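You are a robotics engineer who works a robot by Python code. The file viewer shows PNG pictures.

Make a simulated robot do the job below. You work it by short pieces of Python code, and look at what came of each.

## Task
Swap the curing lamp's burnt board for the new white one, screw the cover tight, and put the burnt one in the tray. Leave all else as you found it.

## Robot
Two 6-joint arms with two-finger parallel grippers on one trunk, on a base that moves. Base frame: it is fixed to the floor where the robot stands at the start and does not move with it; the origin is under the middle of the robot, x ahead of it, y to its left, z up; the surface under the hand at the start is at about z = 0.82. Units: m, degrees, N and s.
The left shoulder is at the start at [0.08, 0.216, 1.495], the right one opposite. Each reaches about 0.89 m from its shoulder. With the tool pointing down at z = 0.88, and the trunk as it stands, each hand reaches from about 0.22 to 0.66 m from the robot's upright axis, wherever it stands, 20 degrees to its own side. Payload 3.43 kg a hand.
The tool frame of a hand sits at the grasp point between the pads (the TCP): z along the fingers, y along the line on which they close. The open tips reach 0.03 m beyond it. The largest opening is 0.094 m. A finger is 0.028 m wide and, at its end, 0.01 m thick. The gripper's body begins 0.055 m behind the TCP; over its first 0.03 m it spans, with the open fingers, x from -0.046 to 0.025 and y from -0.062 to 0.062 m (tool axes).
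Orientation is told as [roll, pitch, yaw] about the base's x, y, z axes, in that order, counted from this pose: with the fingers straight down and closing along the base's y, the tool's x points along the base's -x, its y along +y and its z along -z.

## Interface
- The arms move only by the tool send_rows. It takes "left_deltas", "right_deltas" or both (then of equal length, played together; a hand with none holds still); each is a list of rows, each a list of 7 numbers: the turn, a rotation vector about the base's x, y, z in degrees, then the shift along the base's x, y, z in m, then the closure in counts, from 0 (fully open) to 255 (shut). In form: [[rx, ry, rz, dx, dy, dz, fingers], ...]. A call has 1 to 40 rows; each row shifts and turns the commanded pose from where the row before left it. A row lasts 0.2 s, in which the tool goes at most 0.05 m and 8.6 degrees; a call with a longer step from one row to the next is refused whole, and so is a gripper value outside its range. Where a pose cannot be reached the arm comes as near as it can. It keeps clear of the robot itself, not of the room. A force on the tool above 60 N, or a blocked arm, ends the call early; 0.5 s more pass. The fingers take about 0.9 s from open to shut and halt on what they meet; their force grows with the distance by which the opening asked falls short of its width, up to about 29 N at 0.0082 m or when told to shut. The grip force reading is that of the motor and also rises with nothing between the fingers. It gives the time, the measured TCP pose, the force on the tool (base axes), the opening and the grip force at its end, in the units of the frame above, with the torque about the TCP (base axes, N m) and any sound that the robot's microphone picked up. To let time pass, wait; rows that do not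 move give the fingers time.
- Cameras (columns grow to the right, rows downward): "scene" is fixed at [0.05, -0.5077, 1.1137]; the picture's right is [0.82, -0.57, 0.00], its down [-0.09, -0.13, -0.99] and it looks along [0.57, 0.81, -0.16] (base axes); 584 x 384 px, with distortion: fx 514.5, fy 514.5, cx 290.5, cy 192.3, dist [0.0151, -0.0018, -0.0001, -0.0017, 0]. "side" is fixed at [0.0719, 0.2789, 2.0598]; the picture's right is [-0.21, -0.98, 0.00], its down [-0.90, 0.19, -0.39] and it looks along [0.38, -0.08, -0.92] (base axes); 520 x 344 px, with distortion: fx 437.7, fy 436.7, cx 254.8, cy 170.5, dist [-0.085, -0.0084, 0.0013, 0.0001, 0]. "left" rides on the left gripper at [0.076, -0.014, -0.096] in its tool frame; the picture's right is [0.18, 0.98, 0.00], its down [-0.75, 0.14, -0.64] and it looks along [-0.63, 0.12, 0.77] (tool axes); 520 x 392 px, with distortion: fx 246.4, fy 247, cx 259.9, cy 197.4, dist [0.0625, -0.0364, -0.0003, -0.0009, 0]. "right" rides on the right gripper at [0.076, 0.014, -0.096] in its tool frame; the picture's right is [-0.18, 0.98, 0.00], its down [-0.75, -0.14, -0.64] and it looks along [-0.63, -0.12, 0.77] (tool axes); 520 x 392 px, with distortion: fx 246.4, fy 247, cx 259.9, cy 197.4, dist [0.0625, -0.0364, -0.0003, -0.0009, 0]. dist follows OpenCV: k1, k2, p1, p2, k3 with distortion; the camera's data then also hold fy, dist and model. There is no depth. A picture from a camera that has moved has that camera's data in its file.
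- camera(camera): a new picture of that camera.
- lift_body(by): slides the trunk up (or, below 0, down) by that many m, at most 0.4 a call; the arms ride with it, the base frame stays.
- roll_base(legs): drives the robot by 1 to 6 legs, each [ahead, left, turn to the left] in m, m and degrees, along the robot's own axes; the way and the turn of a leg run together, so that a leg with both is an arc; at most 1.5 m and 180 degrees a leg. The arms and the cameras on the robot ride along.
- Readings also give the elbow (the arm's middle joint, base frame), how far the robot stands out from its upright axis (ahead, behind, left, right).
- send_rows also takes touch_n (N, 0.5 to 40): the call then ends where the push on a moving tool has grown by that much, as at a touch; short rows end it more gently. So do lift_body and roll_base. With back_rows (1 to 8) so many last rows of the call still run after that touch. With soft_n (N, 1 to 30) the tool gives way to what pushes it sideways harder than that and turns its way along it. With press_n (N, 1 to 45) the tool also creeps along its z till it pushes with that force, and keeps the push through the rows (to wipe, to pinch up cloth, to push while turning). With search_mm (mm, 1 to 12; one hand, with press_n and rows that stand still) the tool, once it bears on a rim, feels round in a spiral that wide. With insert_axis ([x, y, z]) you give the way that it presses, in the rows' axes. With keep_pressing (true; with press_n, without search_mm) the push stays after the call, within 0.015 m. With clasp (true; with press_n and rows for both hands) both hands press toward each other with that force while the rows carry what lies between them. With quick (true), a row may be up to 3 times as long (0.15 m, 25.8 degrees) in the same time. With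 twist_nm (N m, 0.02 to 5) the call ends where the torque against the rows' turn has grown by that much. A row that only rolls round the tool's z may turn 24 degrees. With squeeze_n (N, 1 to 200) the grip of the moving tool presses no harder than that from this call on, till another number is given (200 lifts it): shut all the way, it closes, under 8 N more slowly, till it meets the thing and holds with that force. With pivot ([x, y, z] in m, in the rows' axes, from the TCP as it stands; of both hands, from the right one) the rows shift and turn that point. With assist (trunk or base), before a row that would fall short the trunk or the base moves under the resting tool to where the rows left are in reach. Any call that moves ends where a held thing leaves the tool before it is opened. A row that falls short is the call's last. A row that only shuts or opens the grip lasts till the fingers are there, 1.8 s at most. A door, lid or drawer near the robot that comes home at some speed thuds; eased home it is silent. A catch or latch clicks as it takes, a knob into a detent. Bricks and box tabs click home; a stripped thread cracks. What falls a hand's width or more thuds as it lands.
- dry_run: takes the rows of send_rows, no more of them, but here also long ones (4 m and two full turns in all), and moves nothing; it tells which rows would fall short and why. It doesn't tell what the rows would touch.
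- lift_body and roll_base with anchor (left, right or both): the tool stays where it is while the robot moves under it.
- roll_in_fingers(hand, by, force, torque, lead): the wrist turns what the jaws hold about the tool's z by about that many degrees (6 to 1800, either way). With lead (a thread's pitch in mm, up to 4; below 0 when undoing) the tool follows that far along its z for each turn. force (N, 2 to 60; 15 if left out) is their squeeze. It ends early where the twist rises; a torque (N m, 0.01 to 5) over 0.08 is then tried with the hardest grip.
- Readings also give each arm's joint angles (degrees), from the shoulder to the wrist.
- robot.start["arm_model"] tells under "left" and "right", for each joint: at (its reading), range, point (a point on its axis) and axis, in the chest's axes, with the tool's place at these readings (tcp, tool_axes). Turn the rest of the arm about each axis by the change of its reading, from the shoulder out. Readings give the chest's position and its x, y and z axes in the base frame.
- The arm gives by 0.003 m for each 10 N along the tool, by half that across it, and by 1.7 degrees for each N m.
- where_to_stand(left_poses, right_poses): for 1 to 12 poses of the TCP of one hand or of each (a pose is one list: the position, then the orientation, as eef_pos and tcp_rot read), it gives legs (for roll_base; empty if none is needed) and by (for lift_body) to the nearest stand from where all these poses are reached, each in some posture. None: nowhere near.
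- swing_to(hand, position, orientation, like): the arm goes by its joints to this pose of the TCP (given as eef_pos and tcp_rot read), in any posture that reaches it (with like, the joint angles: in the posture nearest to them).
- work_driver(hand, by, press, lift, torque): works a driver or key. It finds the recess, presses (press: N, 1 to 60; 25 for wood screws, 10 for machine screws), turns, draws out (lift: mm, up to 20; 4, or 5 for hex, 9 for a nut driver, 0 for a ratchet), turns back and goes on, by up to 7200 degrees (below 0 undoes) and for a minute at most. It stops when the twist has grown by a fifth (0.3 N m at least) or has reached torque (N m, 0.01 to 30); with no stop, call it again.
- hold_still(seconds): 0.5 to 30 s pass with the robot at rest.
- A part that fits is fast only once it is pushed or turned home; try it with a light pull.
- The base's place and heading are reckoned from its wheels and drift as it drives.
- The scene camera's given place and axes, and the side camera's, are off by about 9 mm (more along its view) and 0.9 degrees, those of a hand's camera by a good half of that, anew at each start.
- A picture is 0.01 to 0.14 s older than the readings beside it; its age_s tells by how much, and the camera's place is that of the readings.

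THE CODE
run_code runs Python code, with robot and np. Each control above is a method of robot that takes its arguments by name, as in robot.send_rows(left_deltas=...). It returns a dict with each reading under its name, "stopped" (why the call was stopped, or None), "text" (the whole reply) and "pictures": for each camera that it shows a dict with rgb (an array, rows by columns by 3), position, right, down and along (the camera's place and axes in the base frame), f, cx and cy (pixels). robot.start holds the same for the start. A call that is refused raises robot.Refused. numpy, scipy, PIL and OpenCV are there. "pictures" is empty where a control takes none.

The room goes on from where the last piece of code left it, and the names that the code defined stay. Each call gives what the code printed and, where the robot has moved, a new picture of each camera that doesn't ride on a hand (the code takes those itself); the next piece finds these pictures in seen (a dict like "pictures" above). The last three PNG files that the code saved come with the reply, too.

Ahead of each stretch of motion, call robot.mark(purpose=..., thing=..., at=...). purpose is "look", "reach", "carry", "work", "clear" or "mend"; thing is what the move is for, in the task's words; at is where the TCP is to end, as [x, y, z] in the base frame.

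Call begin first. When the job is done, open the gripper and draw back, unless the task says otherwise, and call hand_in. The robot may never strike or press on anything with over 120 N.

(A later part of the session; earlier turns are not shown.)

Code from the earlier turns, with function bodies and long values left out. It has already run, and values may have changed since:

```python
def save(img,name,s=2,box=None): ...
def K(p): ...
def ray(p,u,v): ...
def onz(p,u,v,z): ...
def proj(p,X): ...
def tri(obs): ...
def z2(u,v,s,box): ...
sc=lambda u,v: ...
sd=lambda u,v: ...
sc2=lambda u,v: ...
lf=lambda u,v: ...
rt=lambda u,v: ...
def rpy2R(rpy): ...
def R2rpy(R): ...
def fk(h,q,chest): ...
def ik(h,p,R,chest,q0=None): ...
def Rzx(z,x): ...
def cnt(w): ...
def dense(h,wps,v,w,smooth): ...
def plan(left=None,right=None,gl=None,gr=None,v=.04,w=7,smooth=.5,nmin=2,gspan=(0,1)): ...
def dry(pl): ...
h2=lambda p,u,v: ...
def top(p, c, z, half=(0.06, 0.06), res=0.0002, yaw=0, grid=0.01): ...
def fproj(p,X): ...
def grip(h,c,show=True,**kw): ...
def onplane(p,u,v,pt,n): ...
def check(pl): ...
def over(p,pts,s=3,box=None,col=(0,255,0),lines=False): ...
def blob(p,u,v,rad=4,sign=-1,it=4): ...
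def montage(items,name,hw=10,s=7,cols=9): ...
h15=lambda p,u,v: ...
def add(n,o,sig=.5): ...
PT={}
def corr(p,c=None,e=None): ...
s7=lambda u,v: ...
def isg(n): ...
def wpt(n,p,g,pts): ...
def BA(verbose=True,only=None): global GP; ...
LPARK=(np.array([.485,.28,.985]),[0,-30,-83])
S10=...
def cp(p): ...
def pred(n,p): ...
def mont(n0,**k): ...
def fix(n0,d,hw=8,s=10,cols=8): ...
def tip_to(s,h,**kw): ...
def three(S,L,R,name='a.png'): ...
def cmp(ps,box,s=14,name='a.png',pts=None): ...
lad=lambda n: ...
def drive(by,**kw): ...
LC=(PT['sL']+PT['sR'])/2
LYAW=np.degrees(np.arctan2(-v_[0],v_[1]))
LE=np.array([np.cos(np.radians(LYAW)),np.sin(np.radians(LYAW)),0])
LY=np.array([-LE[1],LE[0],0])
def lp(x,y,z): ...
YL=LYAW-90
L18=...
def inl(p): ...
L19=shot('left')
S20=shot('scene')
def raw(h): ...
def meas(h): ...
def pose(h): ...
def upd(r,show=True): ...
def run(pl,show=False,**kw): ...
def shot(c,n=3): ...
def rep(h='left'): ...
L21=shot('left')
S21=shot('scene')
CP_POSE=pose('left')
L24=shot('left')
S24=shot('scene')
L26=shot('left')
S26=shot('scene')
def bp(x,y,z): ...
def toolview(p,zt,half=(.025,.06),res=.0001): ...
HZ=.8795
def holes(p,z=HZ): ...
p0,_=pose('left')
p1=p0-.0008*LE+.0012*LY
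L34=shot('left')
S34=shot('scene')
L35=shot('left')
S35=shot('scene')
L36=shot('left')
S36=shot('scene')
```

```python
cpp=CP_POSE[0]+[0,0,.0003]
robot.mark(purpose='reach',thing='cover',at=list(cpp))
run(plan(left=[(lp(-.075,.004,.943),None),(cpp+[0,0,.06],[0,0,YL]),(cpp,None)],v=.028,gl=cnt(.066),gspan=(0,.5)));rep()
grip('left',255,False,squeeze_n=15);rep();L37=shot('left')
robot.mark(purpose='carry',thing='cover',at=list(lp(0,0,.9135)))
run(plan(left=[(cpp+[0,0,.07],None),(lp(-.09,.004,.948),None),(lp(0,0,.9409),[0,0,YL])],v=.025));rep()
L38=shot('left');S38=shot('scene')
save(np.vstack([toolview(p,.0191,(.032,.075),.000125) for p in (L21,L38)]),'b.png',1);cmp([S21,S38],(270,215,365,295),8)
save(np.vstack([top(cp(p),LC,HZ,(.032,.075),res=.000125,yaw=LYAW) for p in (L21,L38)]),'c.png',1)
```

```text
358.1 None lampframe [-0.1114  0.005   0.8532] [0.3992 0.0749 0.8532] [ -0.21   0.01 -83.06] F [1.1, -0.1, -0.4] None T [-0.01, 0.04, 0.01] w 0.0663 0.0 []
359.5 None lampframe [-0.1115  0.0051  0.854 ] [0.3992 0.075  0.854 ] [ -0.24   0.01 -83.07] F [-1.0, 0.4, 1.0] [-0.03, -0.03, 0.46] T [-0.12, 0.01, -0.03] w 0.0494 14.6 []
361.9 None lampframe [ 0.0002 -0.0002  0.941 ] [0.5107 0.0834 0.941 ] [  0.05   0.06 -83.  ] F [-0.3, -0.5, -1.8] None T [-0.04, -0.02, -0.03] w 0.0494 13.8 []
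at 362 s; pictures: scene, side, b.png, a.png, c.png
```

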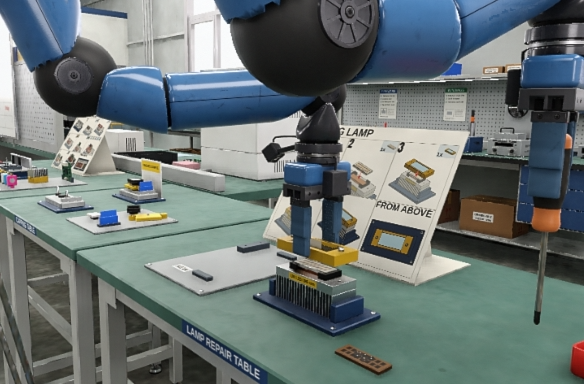

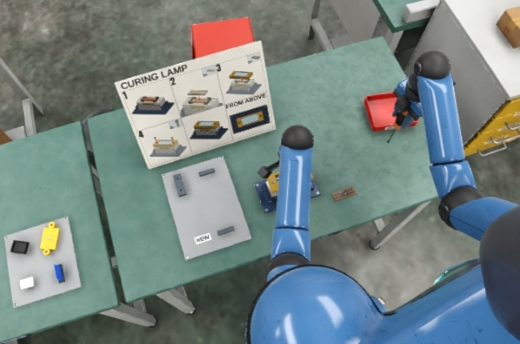

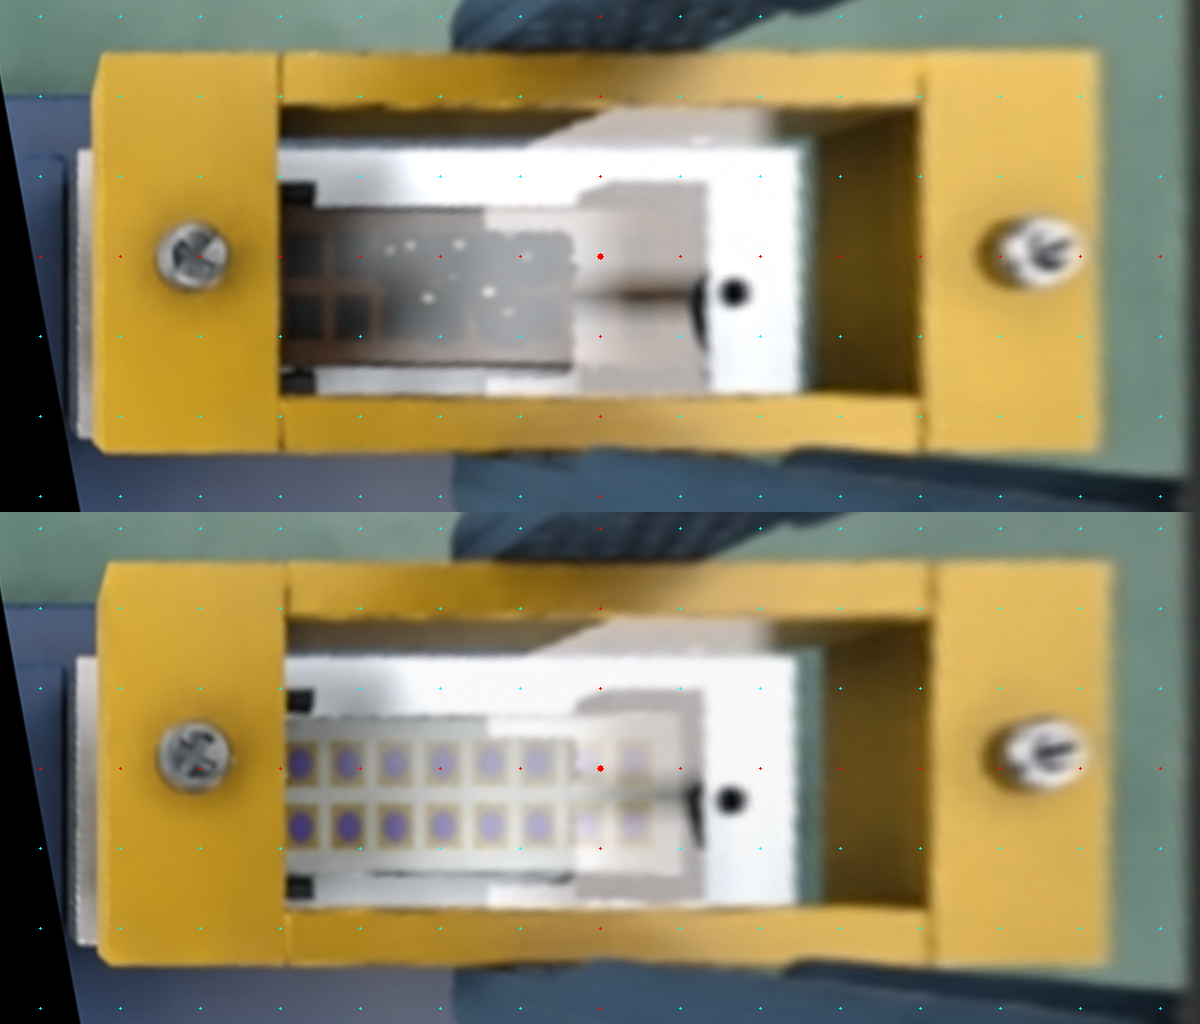

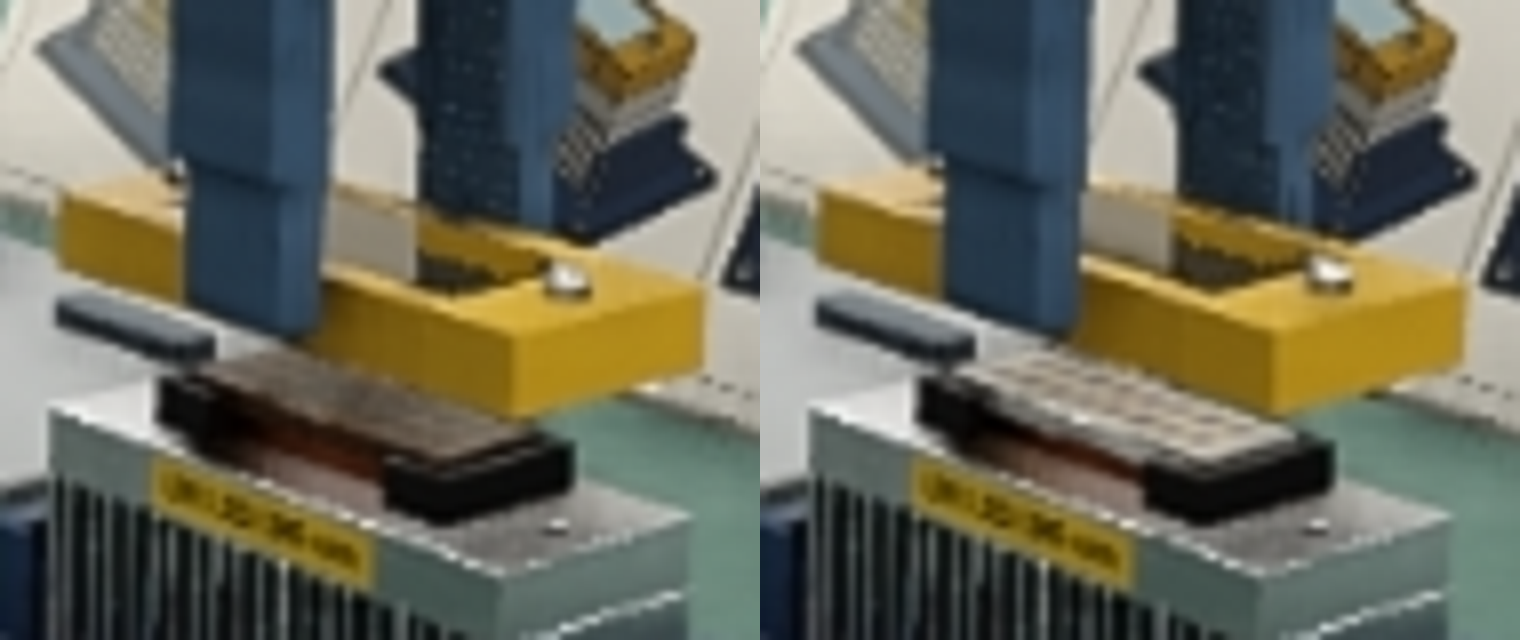

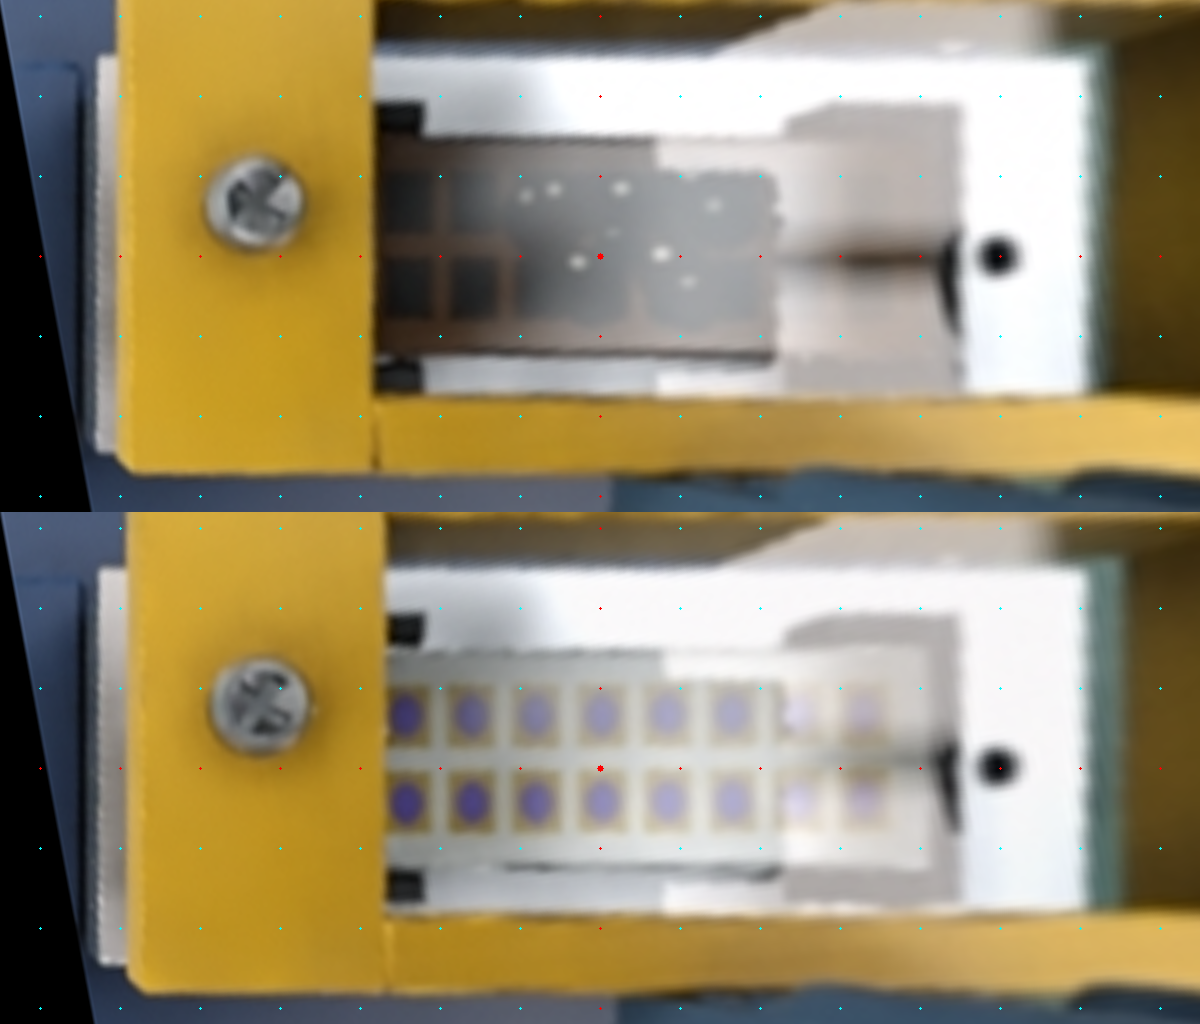

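```python
p0,_=pose('left');p1=p0+.00115*LY
run(plan(left=[(p1+[0,0,-.016],None)],v=.008));rep();L39=shot('left')
run(plan(left=[(pose('left')[0]+[0,0,-.0135],None)],v=.002),touch_n=5);rep()
L40=shot('left');S40=shot('scene')
save(np.vstack([toolview(p,z,(.032,.075),.000125) for p,z in ((L19,.0191),(L40,.0184))]),'b.png',1);cmp([S20,S40],(270,225,365,305),8)
```

```text
363.4 None lampframe [0.0002 0.0006 0.925 ] [0.5105 0.0842 0.925 ] [  0.06   0.07 -83.04] F [-0.5, -1.2, -0.9] None T [0.0, -0.04, 0.0] w 0.0494 13.8 []
365.4 None lampframe [-0.0002  0.0005  0.9122] [0.5102 0.0841 0.9122] [  0.06   0.04 -83.05] F [1.0, 1.1, 0.3] None T [-0.1, 0.01, 0.02] w 0.0494 14.1 []
at 365 s; pictures: scene, side, b.png, a.png
```

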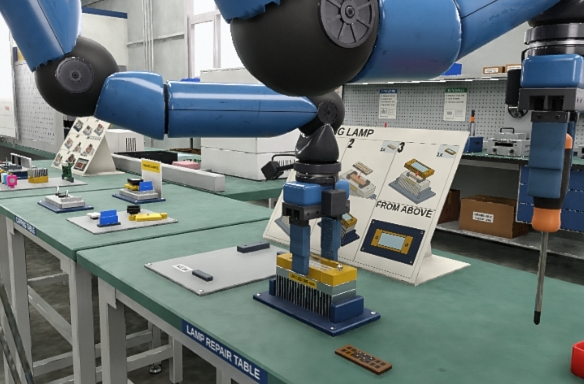

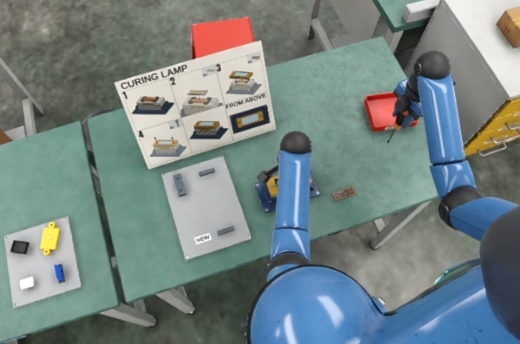

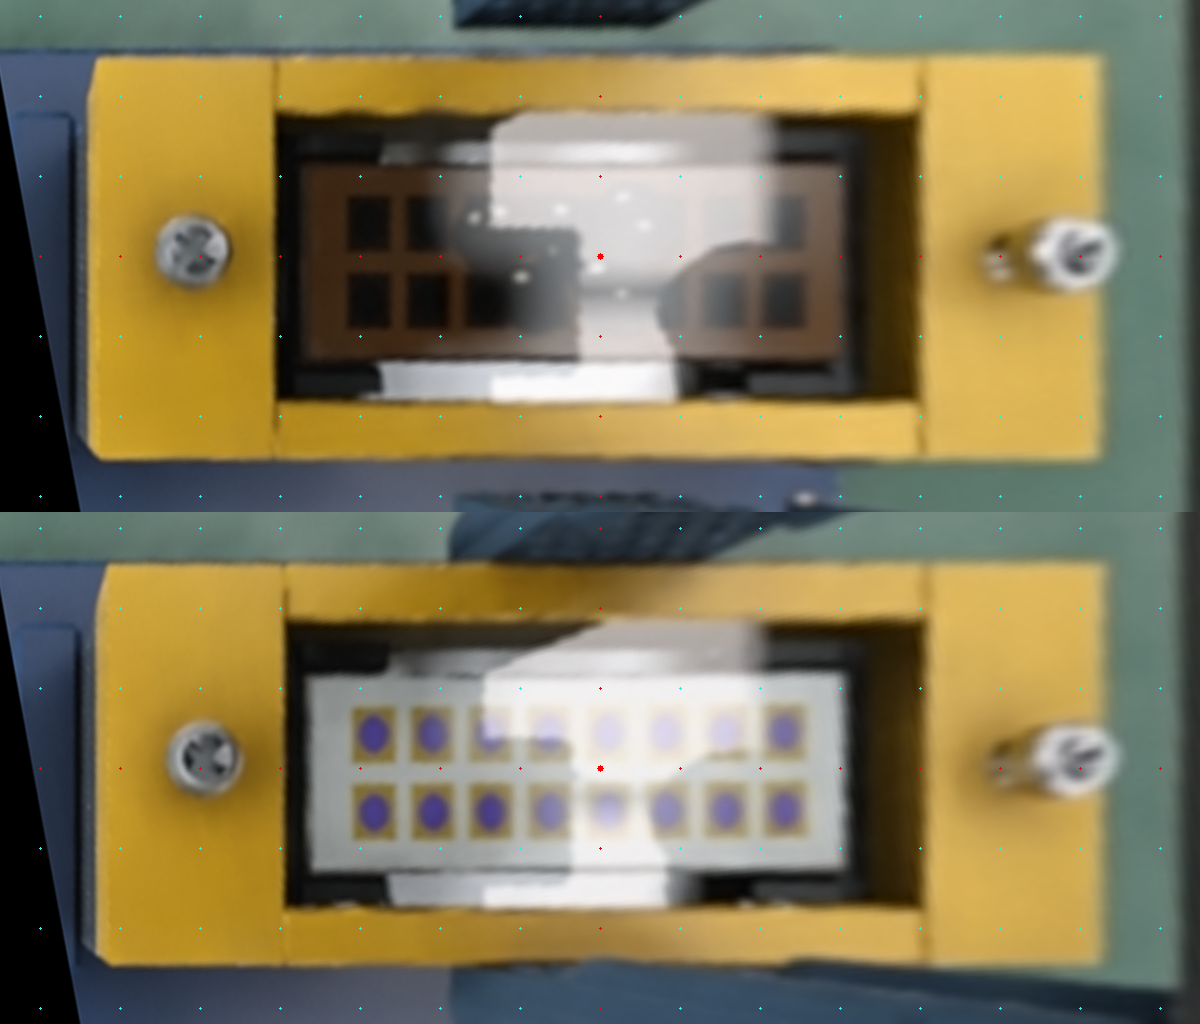

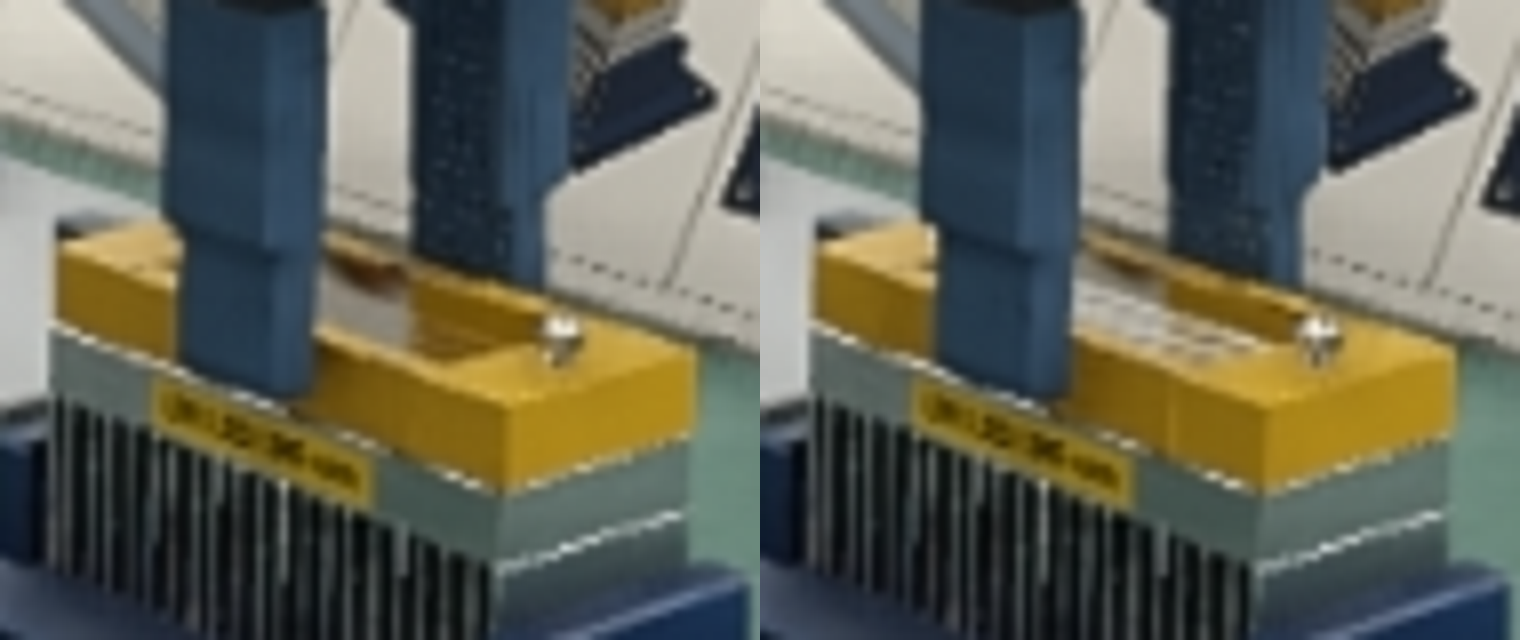

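```python
robot.mark(purpose='clear',thing='cover',at=list(LPARK[0]))
grip('left',cnt(.066),False)
run(plan(left=[(lp(0,0,.9559),None)],v=.025,gl=cnt(.072)));L41=shot('left')
Rn=rpy2R([0,0,112]);tgt=PT['sR']+[0,0,.0095]-Rn@PT['R:tip2']
pl=plan(left=[(lp(0,.08,.975),[0,-8,YL]),LPARK],right=[([.555,-.08,1.078],None),(tgt+[.005,-.025,.006],Rn),(tgt,None)],v=.03,smooth=.3);check(pl);d=robot.dry_run(**pl);print(d['text'])
if 'would fall short' not in d['text']:
    robot.mark(purpose='carry',thing='screwdriver to the right screw',at=list(tgt))
    run(pl);rep('right');pR,RR=pose('right');print('tip-screw',pR+RR@PT['R:tip2']-PT['sR'])
    S42,L42,R42=shot('scene'),shot('left'),shot('right');three(S42,L42,R42)
    PT['sRu']=PT['sR']+[0,0,.003];PT['sLu']=PT['sL']+[0,0,.003]
    it=[(n,*pred(n,p)) for p in (S42,L42,R42) for n in('R:tip2','sRu')];montage(it,'m.png',hw=8,s=14,cols=6)
save(np.vstack([top(cp(p),LC,.8942,(.032,.075),res=.000125,yaw=LYAW) for p in (L18,L41)]),'c.png',1)
```

```text
left [(-97.8, 0.0), (-98.4, 0.0), (-99.2, 0.0), (-100.0, 0.0), (-100.9, 0.0), (-101.3, 0.0), (-101.7, 0.0), (-102.5, 0.0), (-103.5, 0.0), (-104.7, 0.0), (-105.7, 0.0), (-106.1, 0.0)] [  23.    11.1    0.    88.3   30.  -106.1  -99.2]
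right [(-114.5, 0.0), (-114.7, 0.0), (-115.0, 0.0001), (-115.0, 0.0006), (-115.0, 0.0006), (-115.0, 0.0001), (-115.0, 0.0002), (-115.0, 0.0012), (-115.0, 0.0016), (-115.0, 0.0008), (-114.3, 0.0), (-113.7, 0.0)] [ -29.9   26.7    0.    87.     0.  -113.7  -82.1]
every row is in reach
370.4 None lampframe [-0.0011 -0.05    1.0773] [0.5155 0.0339 1.0773] [  0.05  -0.07 112.14] F [-0.2, -0.1, -0.9] None T [-0.02, 0.0, -0.01] w 0.03 28.7 []
tip-screw [-0.0005 -0.0004  0.0096]
at 370 s; pictures: scene, side, a.png, m.png, c.png
```

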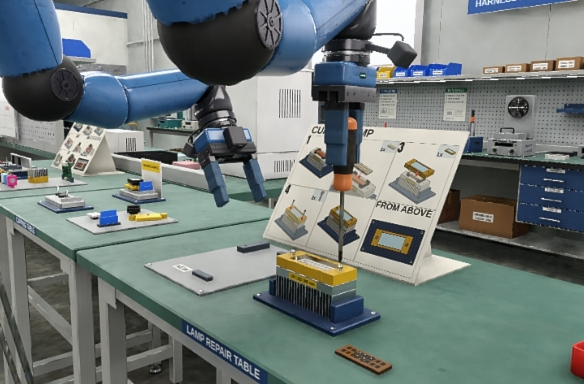

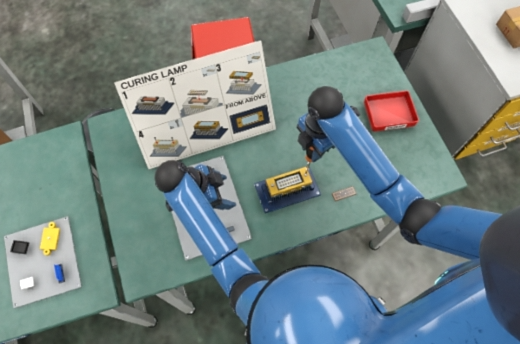

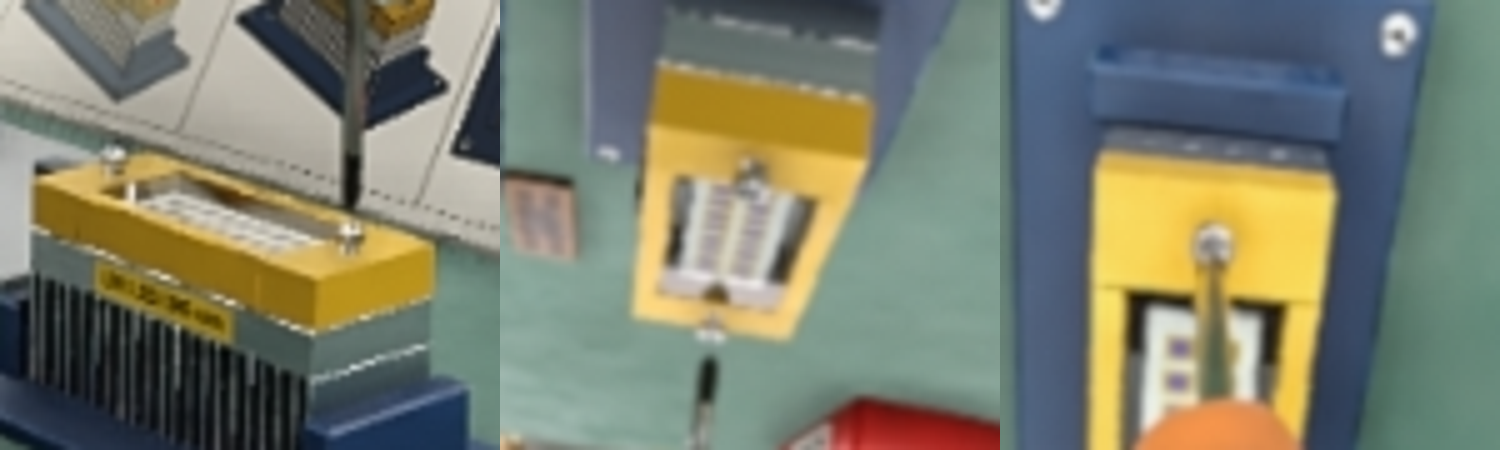

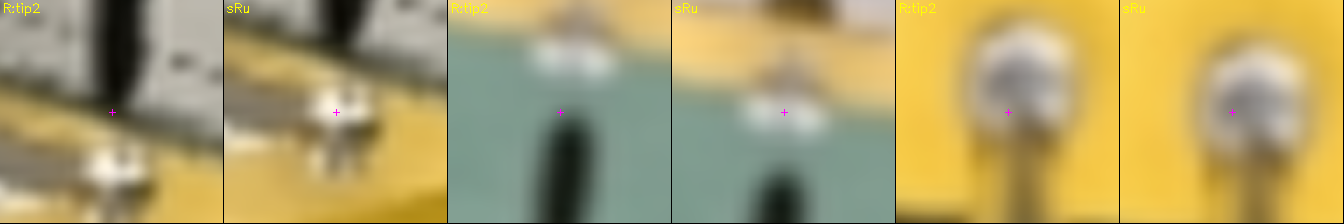

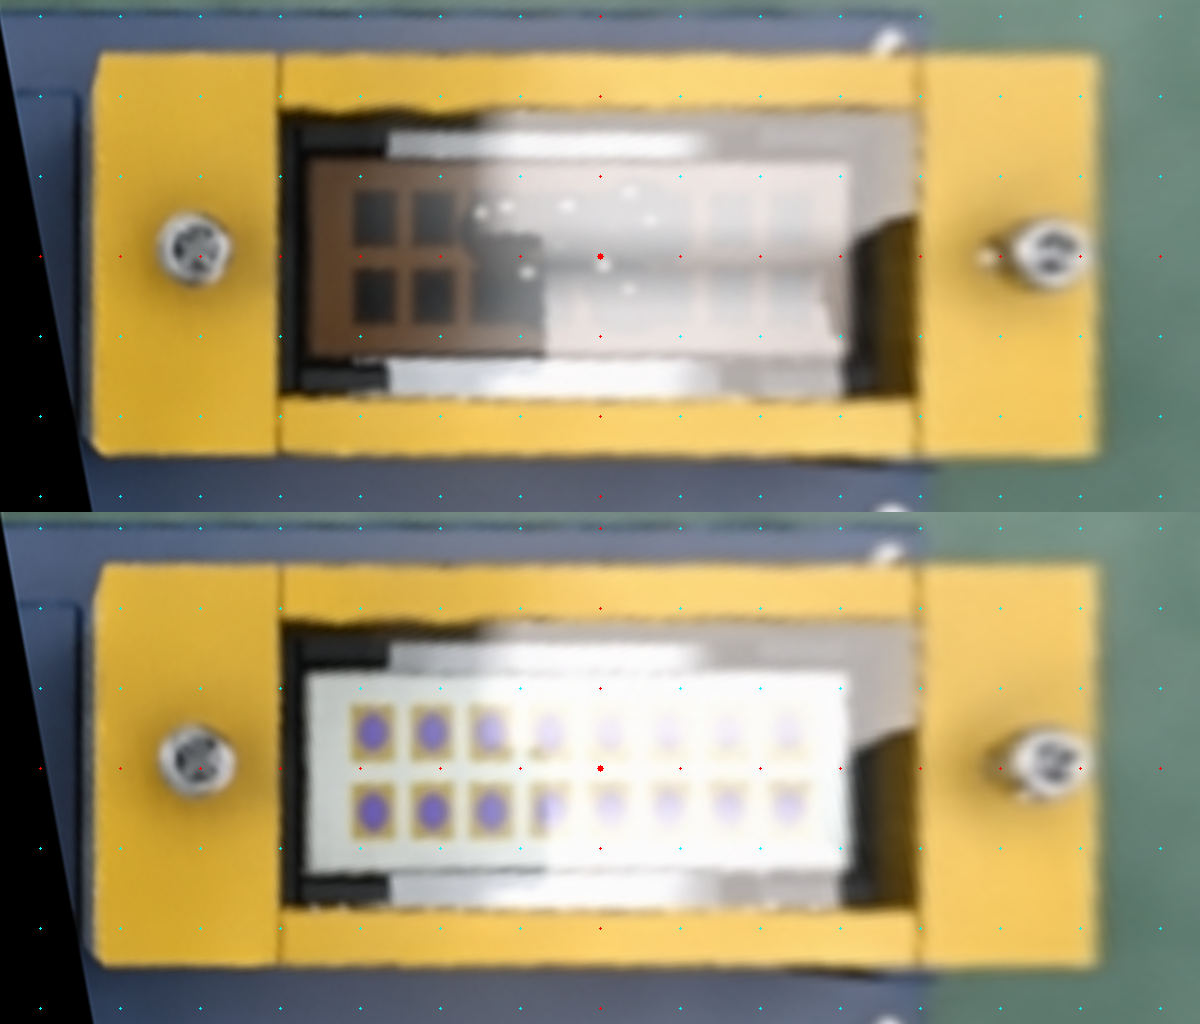

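```python
robot.mark(purpose='work',thing='right cover screw',at=list(PT['sR']+[0,0,.168]))
S43,L43,R43=drive(2520)
three(S43,L43,R43);cmp([S42,S43],(325,248,355,280),20,'b.png',pts=lad('sR'))
```

```text
425.3 None [0.5174, 0.0334, 1.0711] [0.0, -0.1, -107.0] [-0.1, -0.5, -1.6] [0.03, -0.01, -0.04] 0.03 [-29.7, 26.5, 0.0, 86.3, -0.2, -112.9, 136.5]
turned: 493.0
at 425 s; pictures: scene, side, a.png, b.png
```

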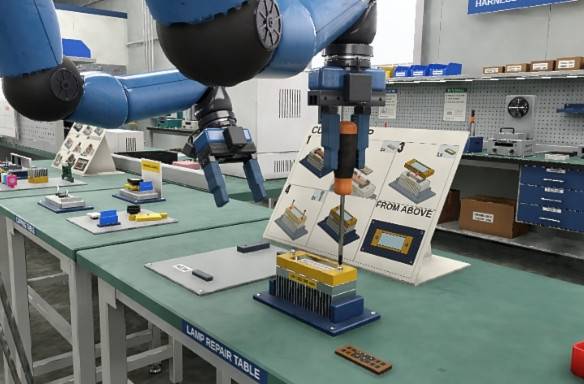

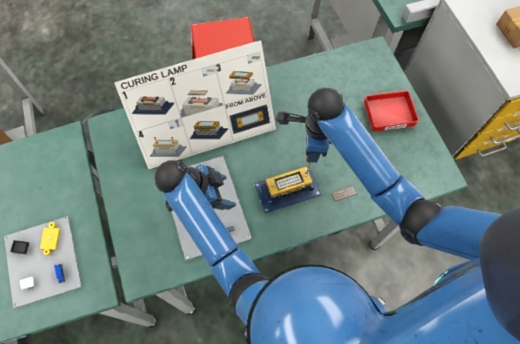

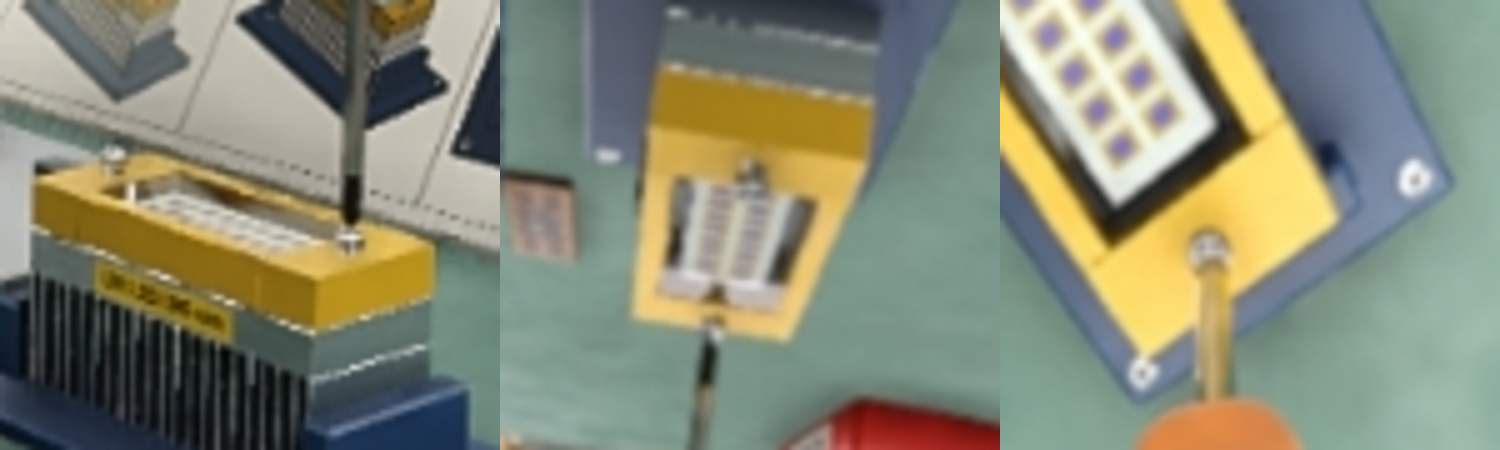

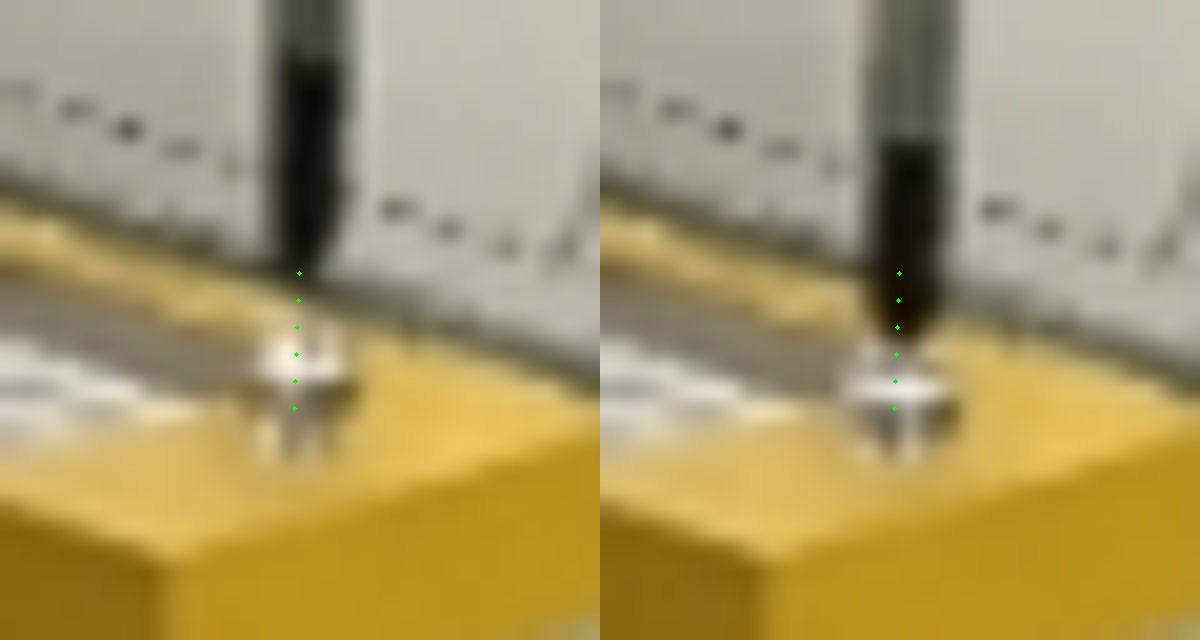

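```python
S44,L44,R44=drive(1800)
three(S44,L44,R44);cmp([S10,S44],(325,248,355,280),20,'b.png',pts=lad('sR'))
```

```text
471.1 the twist has grown [0.5176, 0.033, 1.0644] [-0.1, -0.3, -23.1] [-1.0, 0.1, 0.6] [-0.02, 0.08, 0.03] 0.03 [-29.8, 26.2, 0.0, 85.7, -0.2, -111.7, 52.9]
turned: 828.0
stopped: the twist has grown
at 471 s; pictures: scene, side, a.png, b.png
```

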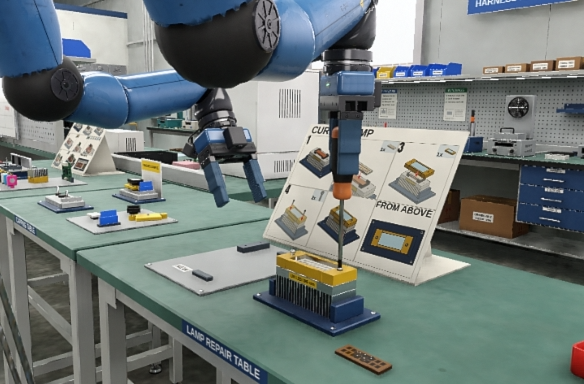

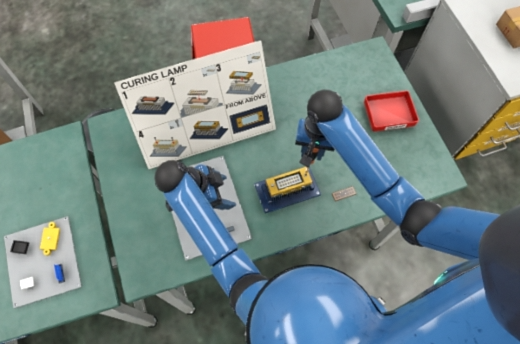

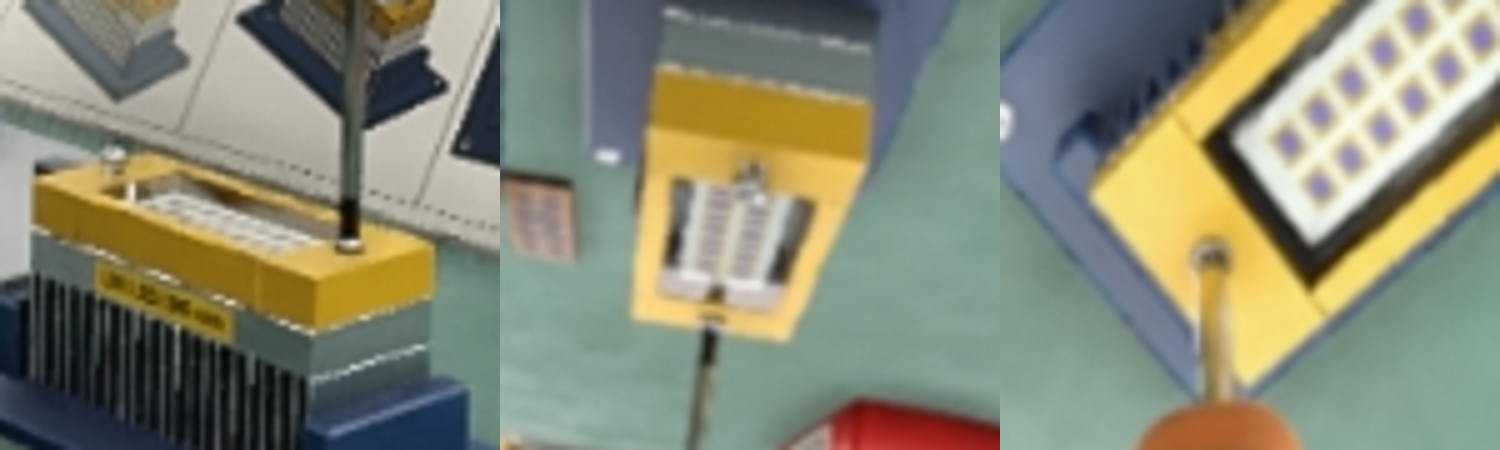

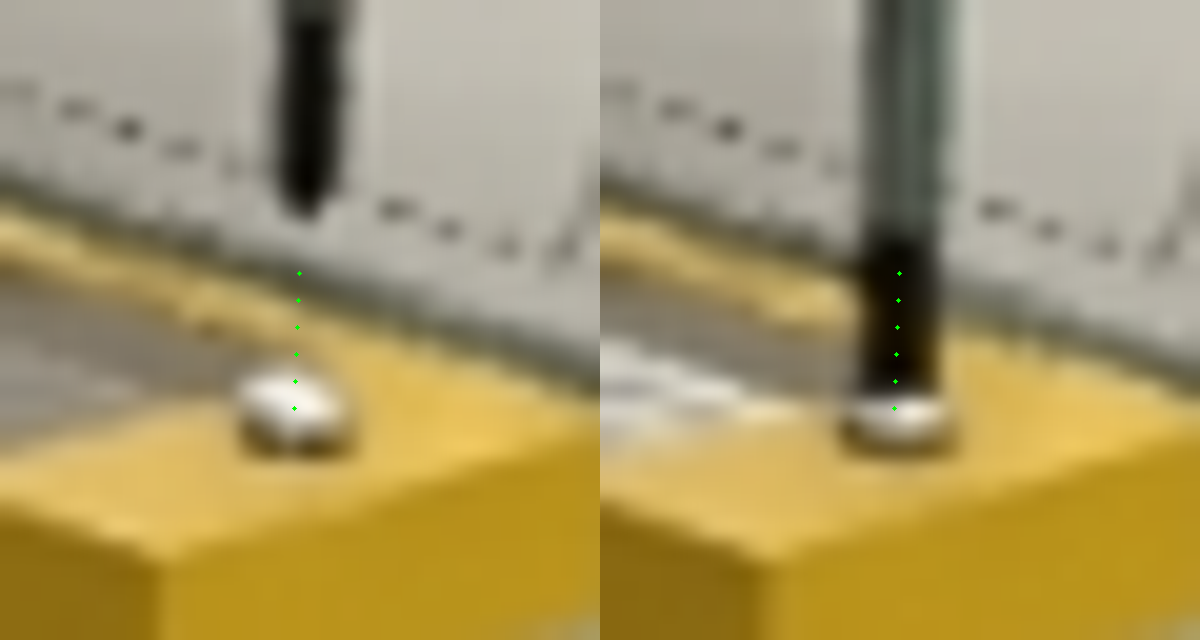

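```python
def nip(n=12,tq=.5):
    y0=R2rpy(pose('right')[1])[2]
    r=run({'right_deltas':[[0,0,0,0,0,0,255]]*4+[[0,0,-1.5,0,0,0,255]]*n},press_n=15,twist_nm=tq);rep('right');print('turned',y0-R2rpy(pose('right')[1])[2])
robot.mark(purpose='work',thing='right cover screw',at=list(pose('right')[0]))
nip()
```

```text
475.7 None lampframe [-0.001  -0.0501  1.0652] [0.5156 0.0338 1.0652] [  0.07  -0.51 -40.32] F [-1.3, -0.9, 14.0] None T [-0.1, 0.23, 0.44] w 0.03 28.4 []
turned 17.16103705599144
at 476 s; pictures: scene, side
```

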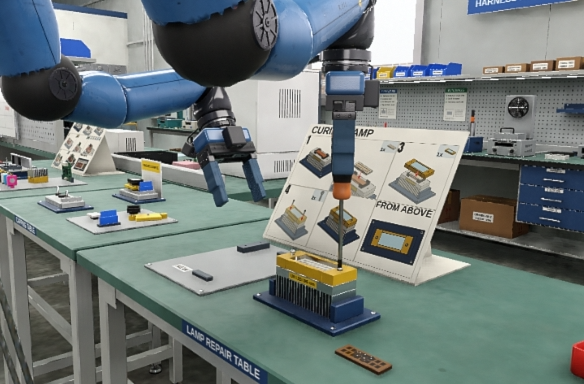

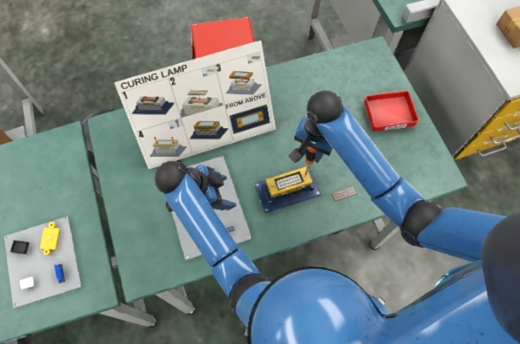

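```python
y0=R2rpy(pose('right')[1])[2]
r=run({'right_deltas':[[0,0,-1.5,0,0,0,255]]*5},press_n=15,twist_nm=.18);rep('right');print('turned',y0-R2rpy(pose('right')[1])[2])
R45=shot('right');cmp([R44,R45],(210,60,320,240),5,'b.png')
```

```text
477.1 None lampframe [-0.001  -0.0507  1.065 ] [0.5157 0.0332 1.065 ] [  0.22  -0.36 -47.65] F [-0.9, 0.1, 15.2] None T [-0.12, 0.22, 0.53] w 0.03 29.2 []
turned 7.330204532768768
at 477 s; pictures: scene, side, b.png
```

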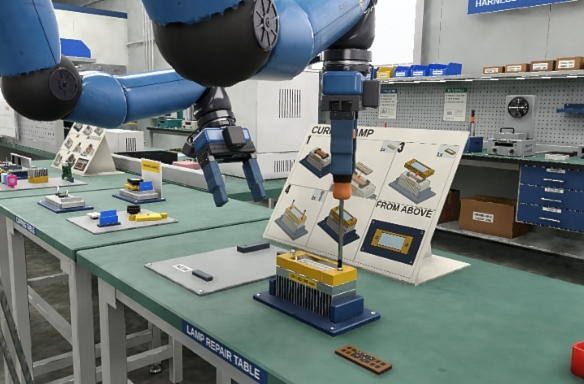

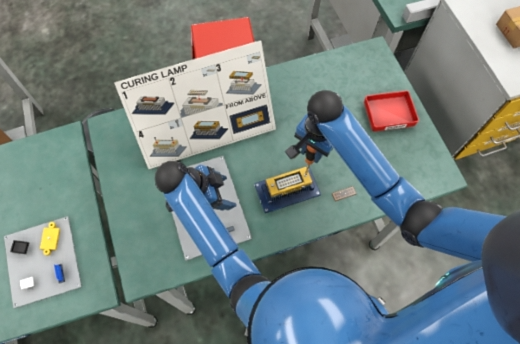

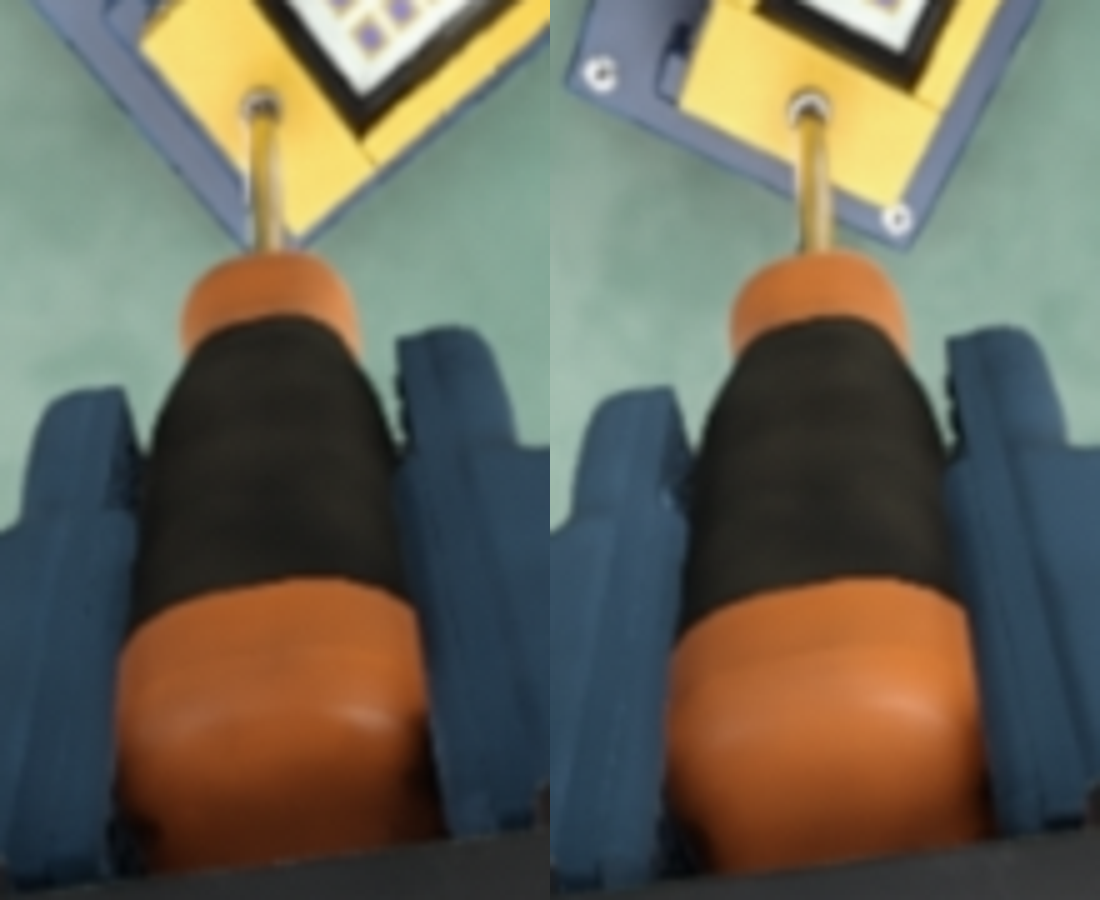

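```python
pR,RR=pose('right');print(RR.T@(PT['sR']+[0,0,-.0028]-pR))
Rn=rpy2R([0,0,-10]);tgt=PT['sL']+[0,0,.0095]-Rn@np.array([.0008,-.0003,.1701])
robot.mark(purpose='carry',thing='screwdriver to the left screw',at=list(tgt))
run({'right_deltas':[[0,0,2,0,0,.002,255],[0,0,0,0,0,.005,255],[0,0,0,0,0,.007,255]]});rep('right')
run(plan(right=[(tgt+[.003,-.025,.006],Rn),(tgt,None)],v=.018,smooth=.3));rep('right')
S46,L46,R46=shot('scene'),shot('left'),shot('right');three(S46,L46,R46)
it=[(n,*pred(n,p)) for p in (S46,L46,R46) for n in('R:tip2','sLu')];montage(it,'m.png',hw=8,s=14,cols=6)
pR,RR=pose('right');print('tip-screw',pR+RR@PT['R:tip2']-PT['sL'])
```

```text
[0.0003 0.0001 0.1702]
478.2 None lampframe [-0.0004 -0.0502  1.0721] [0.5161 0.0337 1.0721] [  0.34  -0.35 -46.66] F [0.9, -1.1, -0.9] None T [0.02, 0.0, 0.01] w 0.03 28.8 []
480.4 None lampframe [0.0007 0.0509 1.0768] [0.5049 0.1342 1.0768] [ -0.05  -0.1  -10.1 ] F [0.0, 0.0, -0.2] None T [-0.02, 0.0, 0.0] w 0.03 29.2 []
tip-screw [-0.0006 -0.0001  0.0091]
at 480 s; pictures: scene, side, a.png, m.png
```

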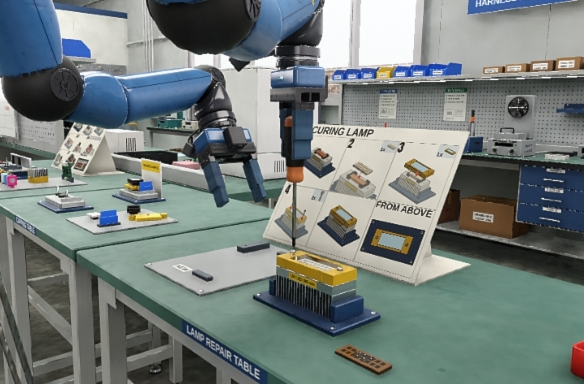

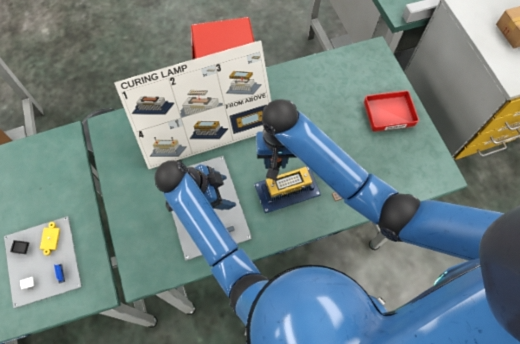

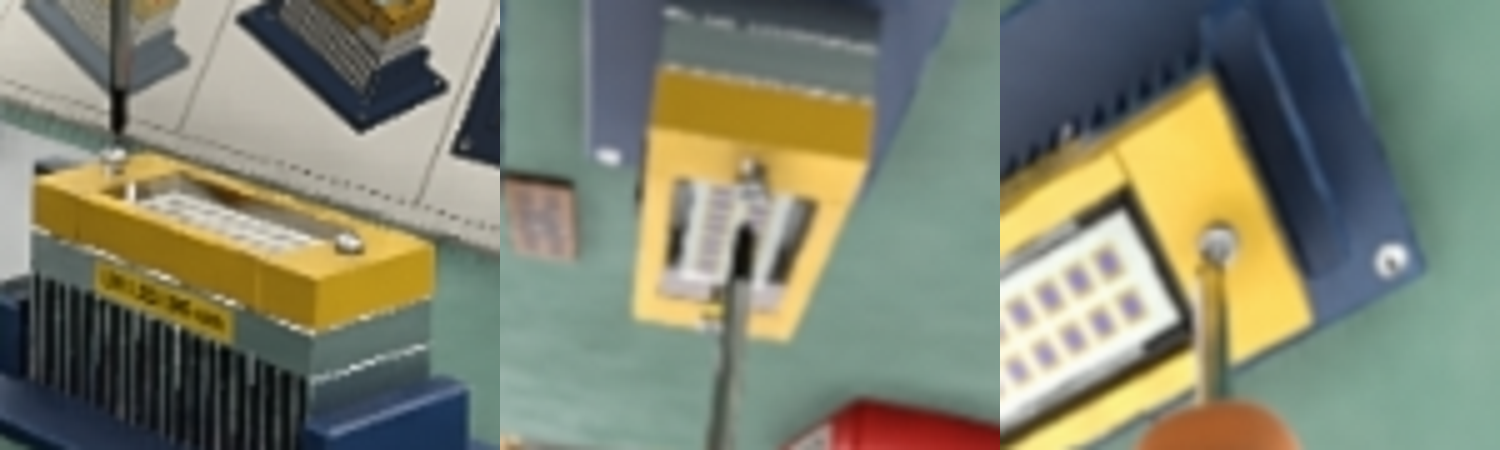

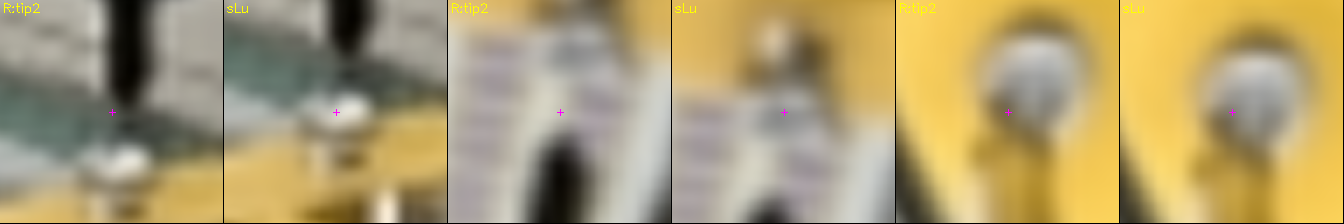

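```python
robot.mark(purpose='work',thing='left cover screw',at=list(PT['sL']+[0,0,.168]))
S47,L47,R47=drive(2520)
three(S47,L47,R47);cmp([L46,L47],(235,150,265,182),20,'b.png',pts=lad('sL'))
```

```text
555.9 None [0.5048, 0.1347, 1.0723] [0.3, -0.5, -93.9] [-0.3, -0.6, 0.1] [0.0, 0.0, 0.02] 0.03 [-39.8, 34.6, 0.0, 72.9, -0.6, -107.7, 133.5]
turned: 101.0
at 556 s; pictures: scene, side, a.png, b.png
```

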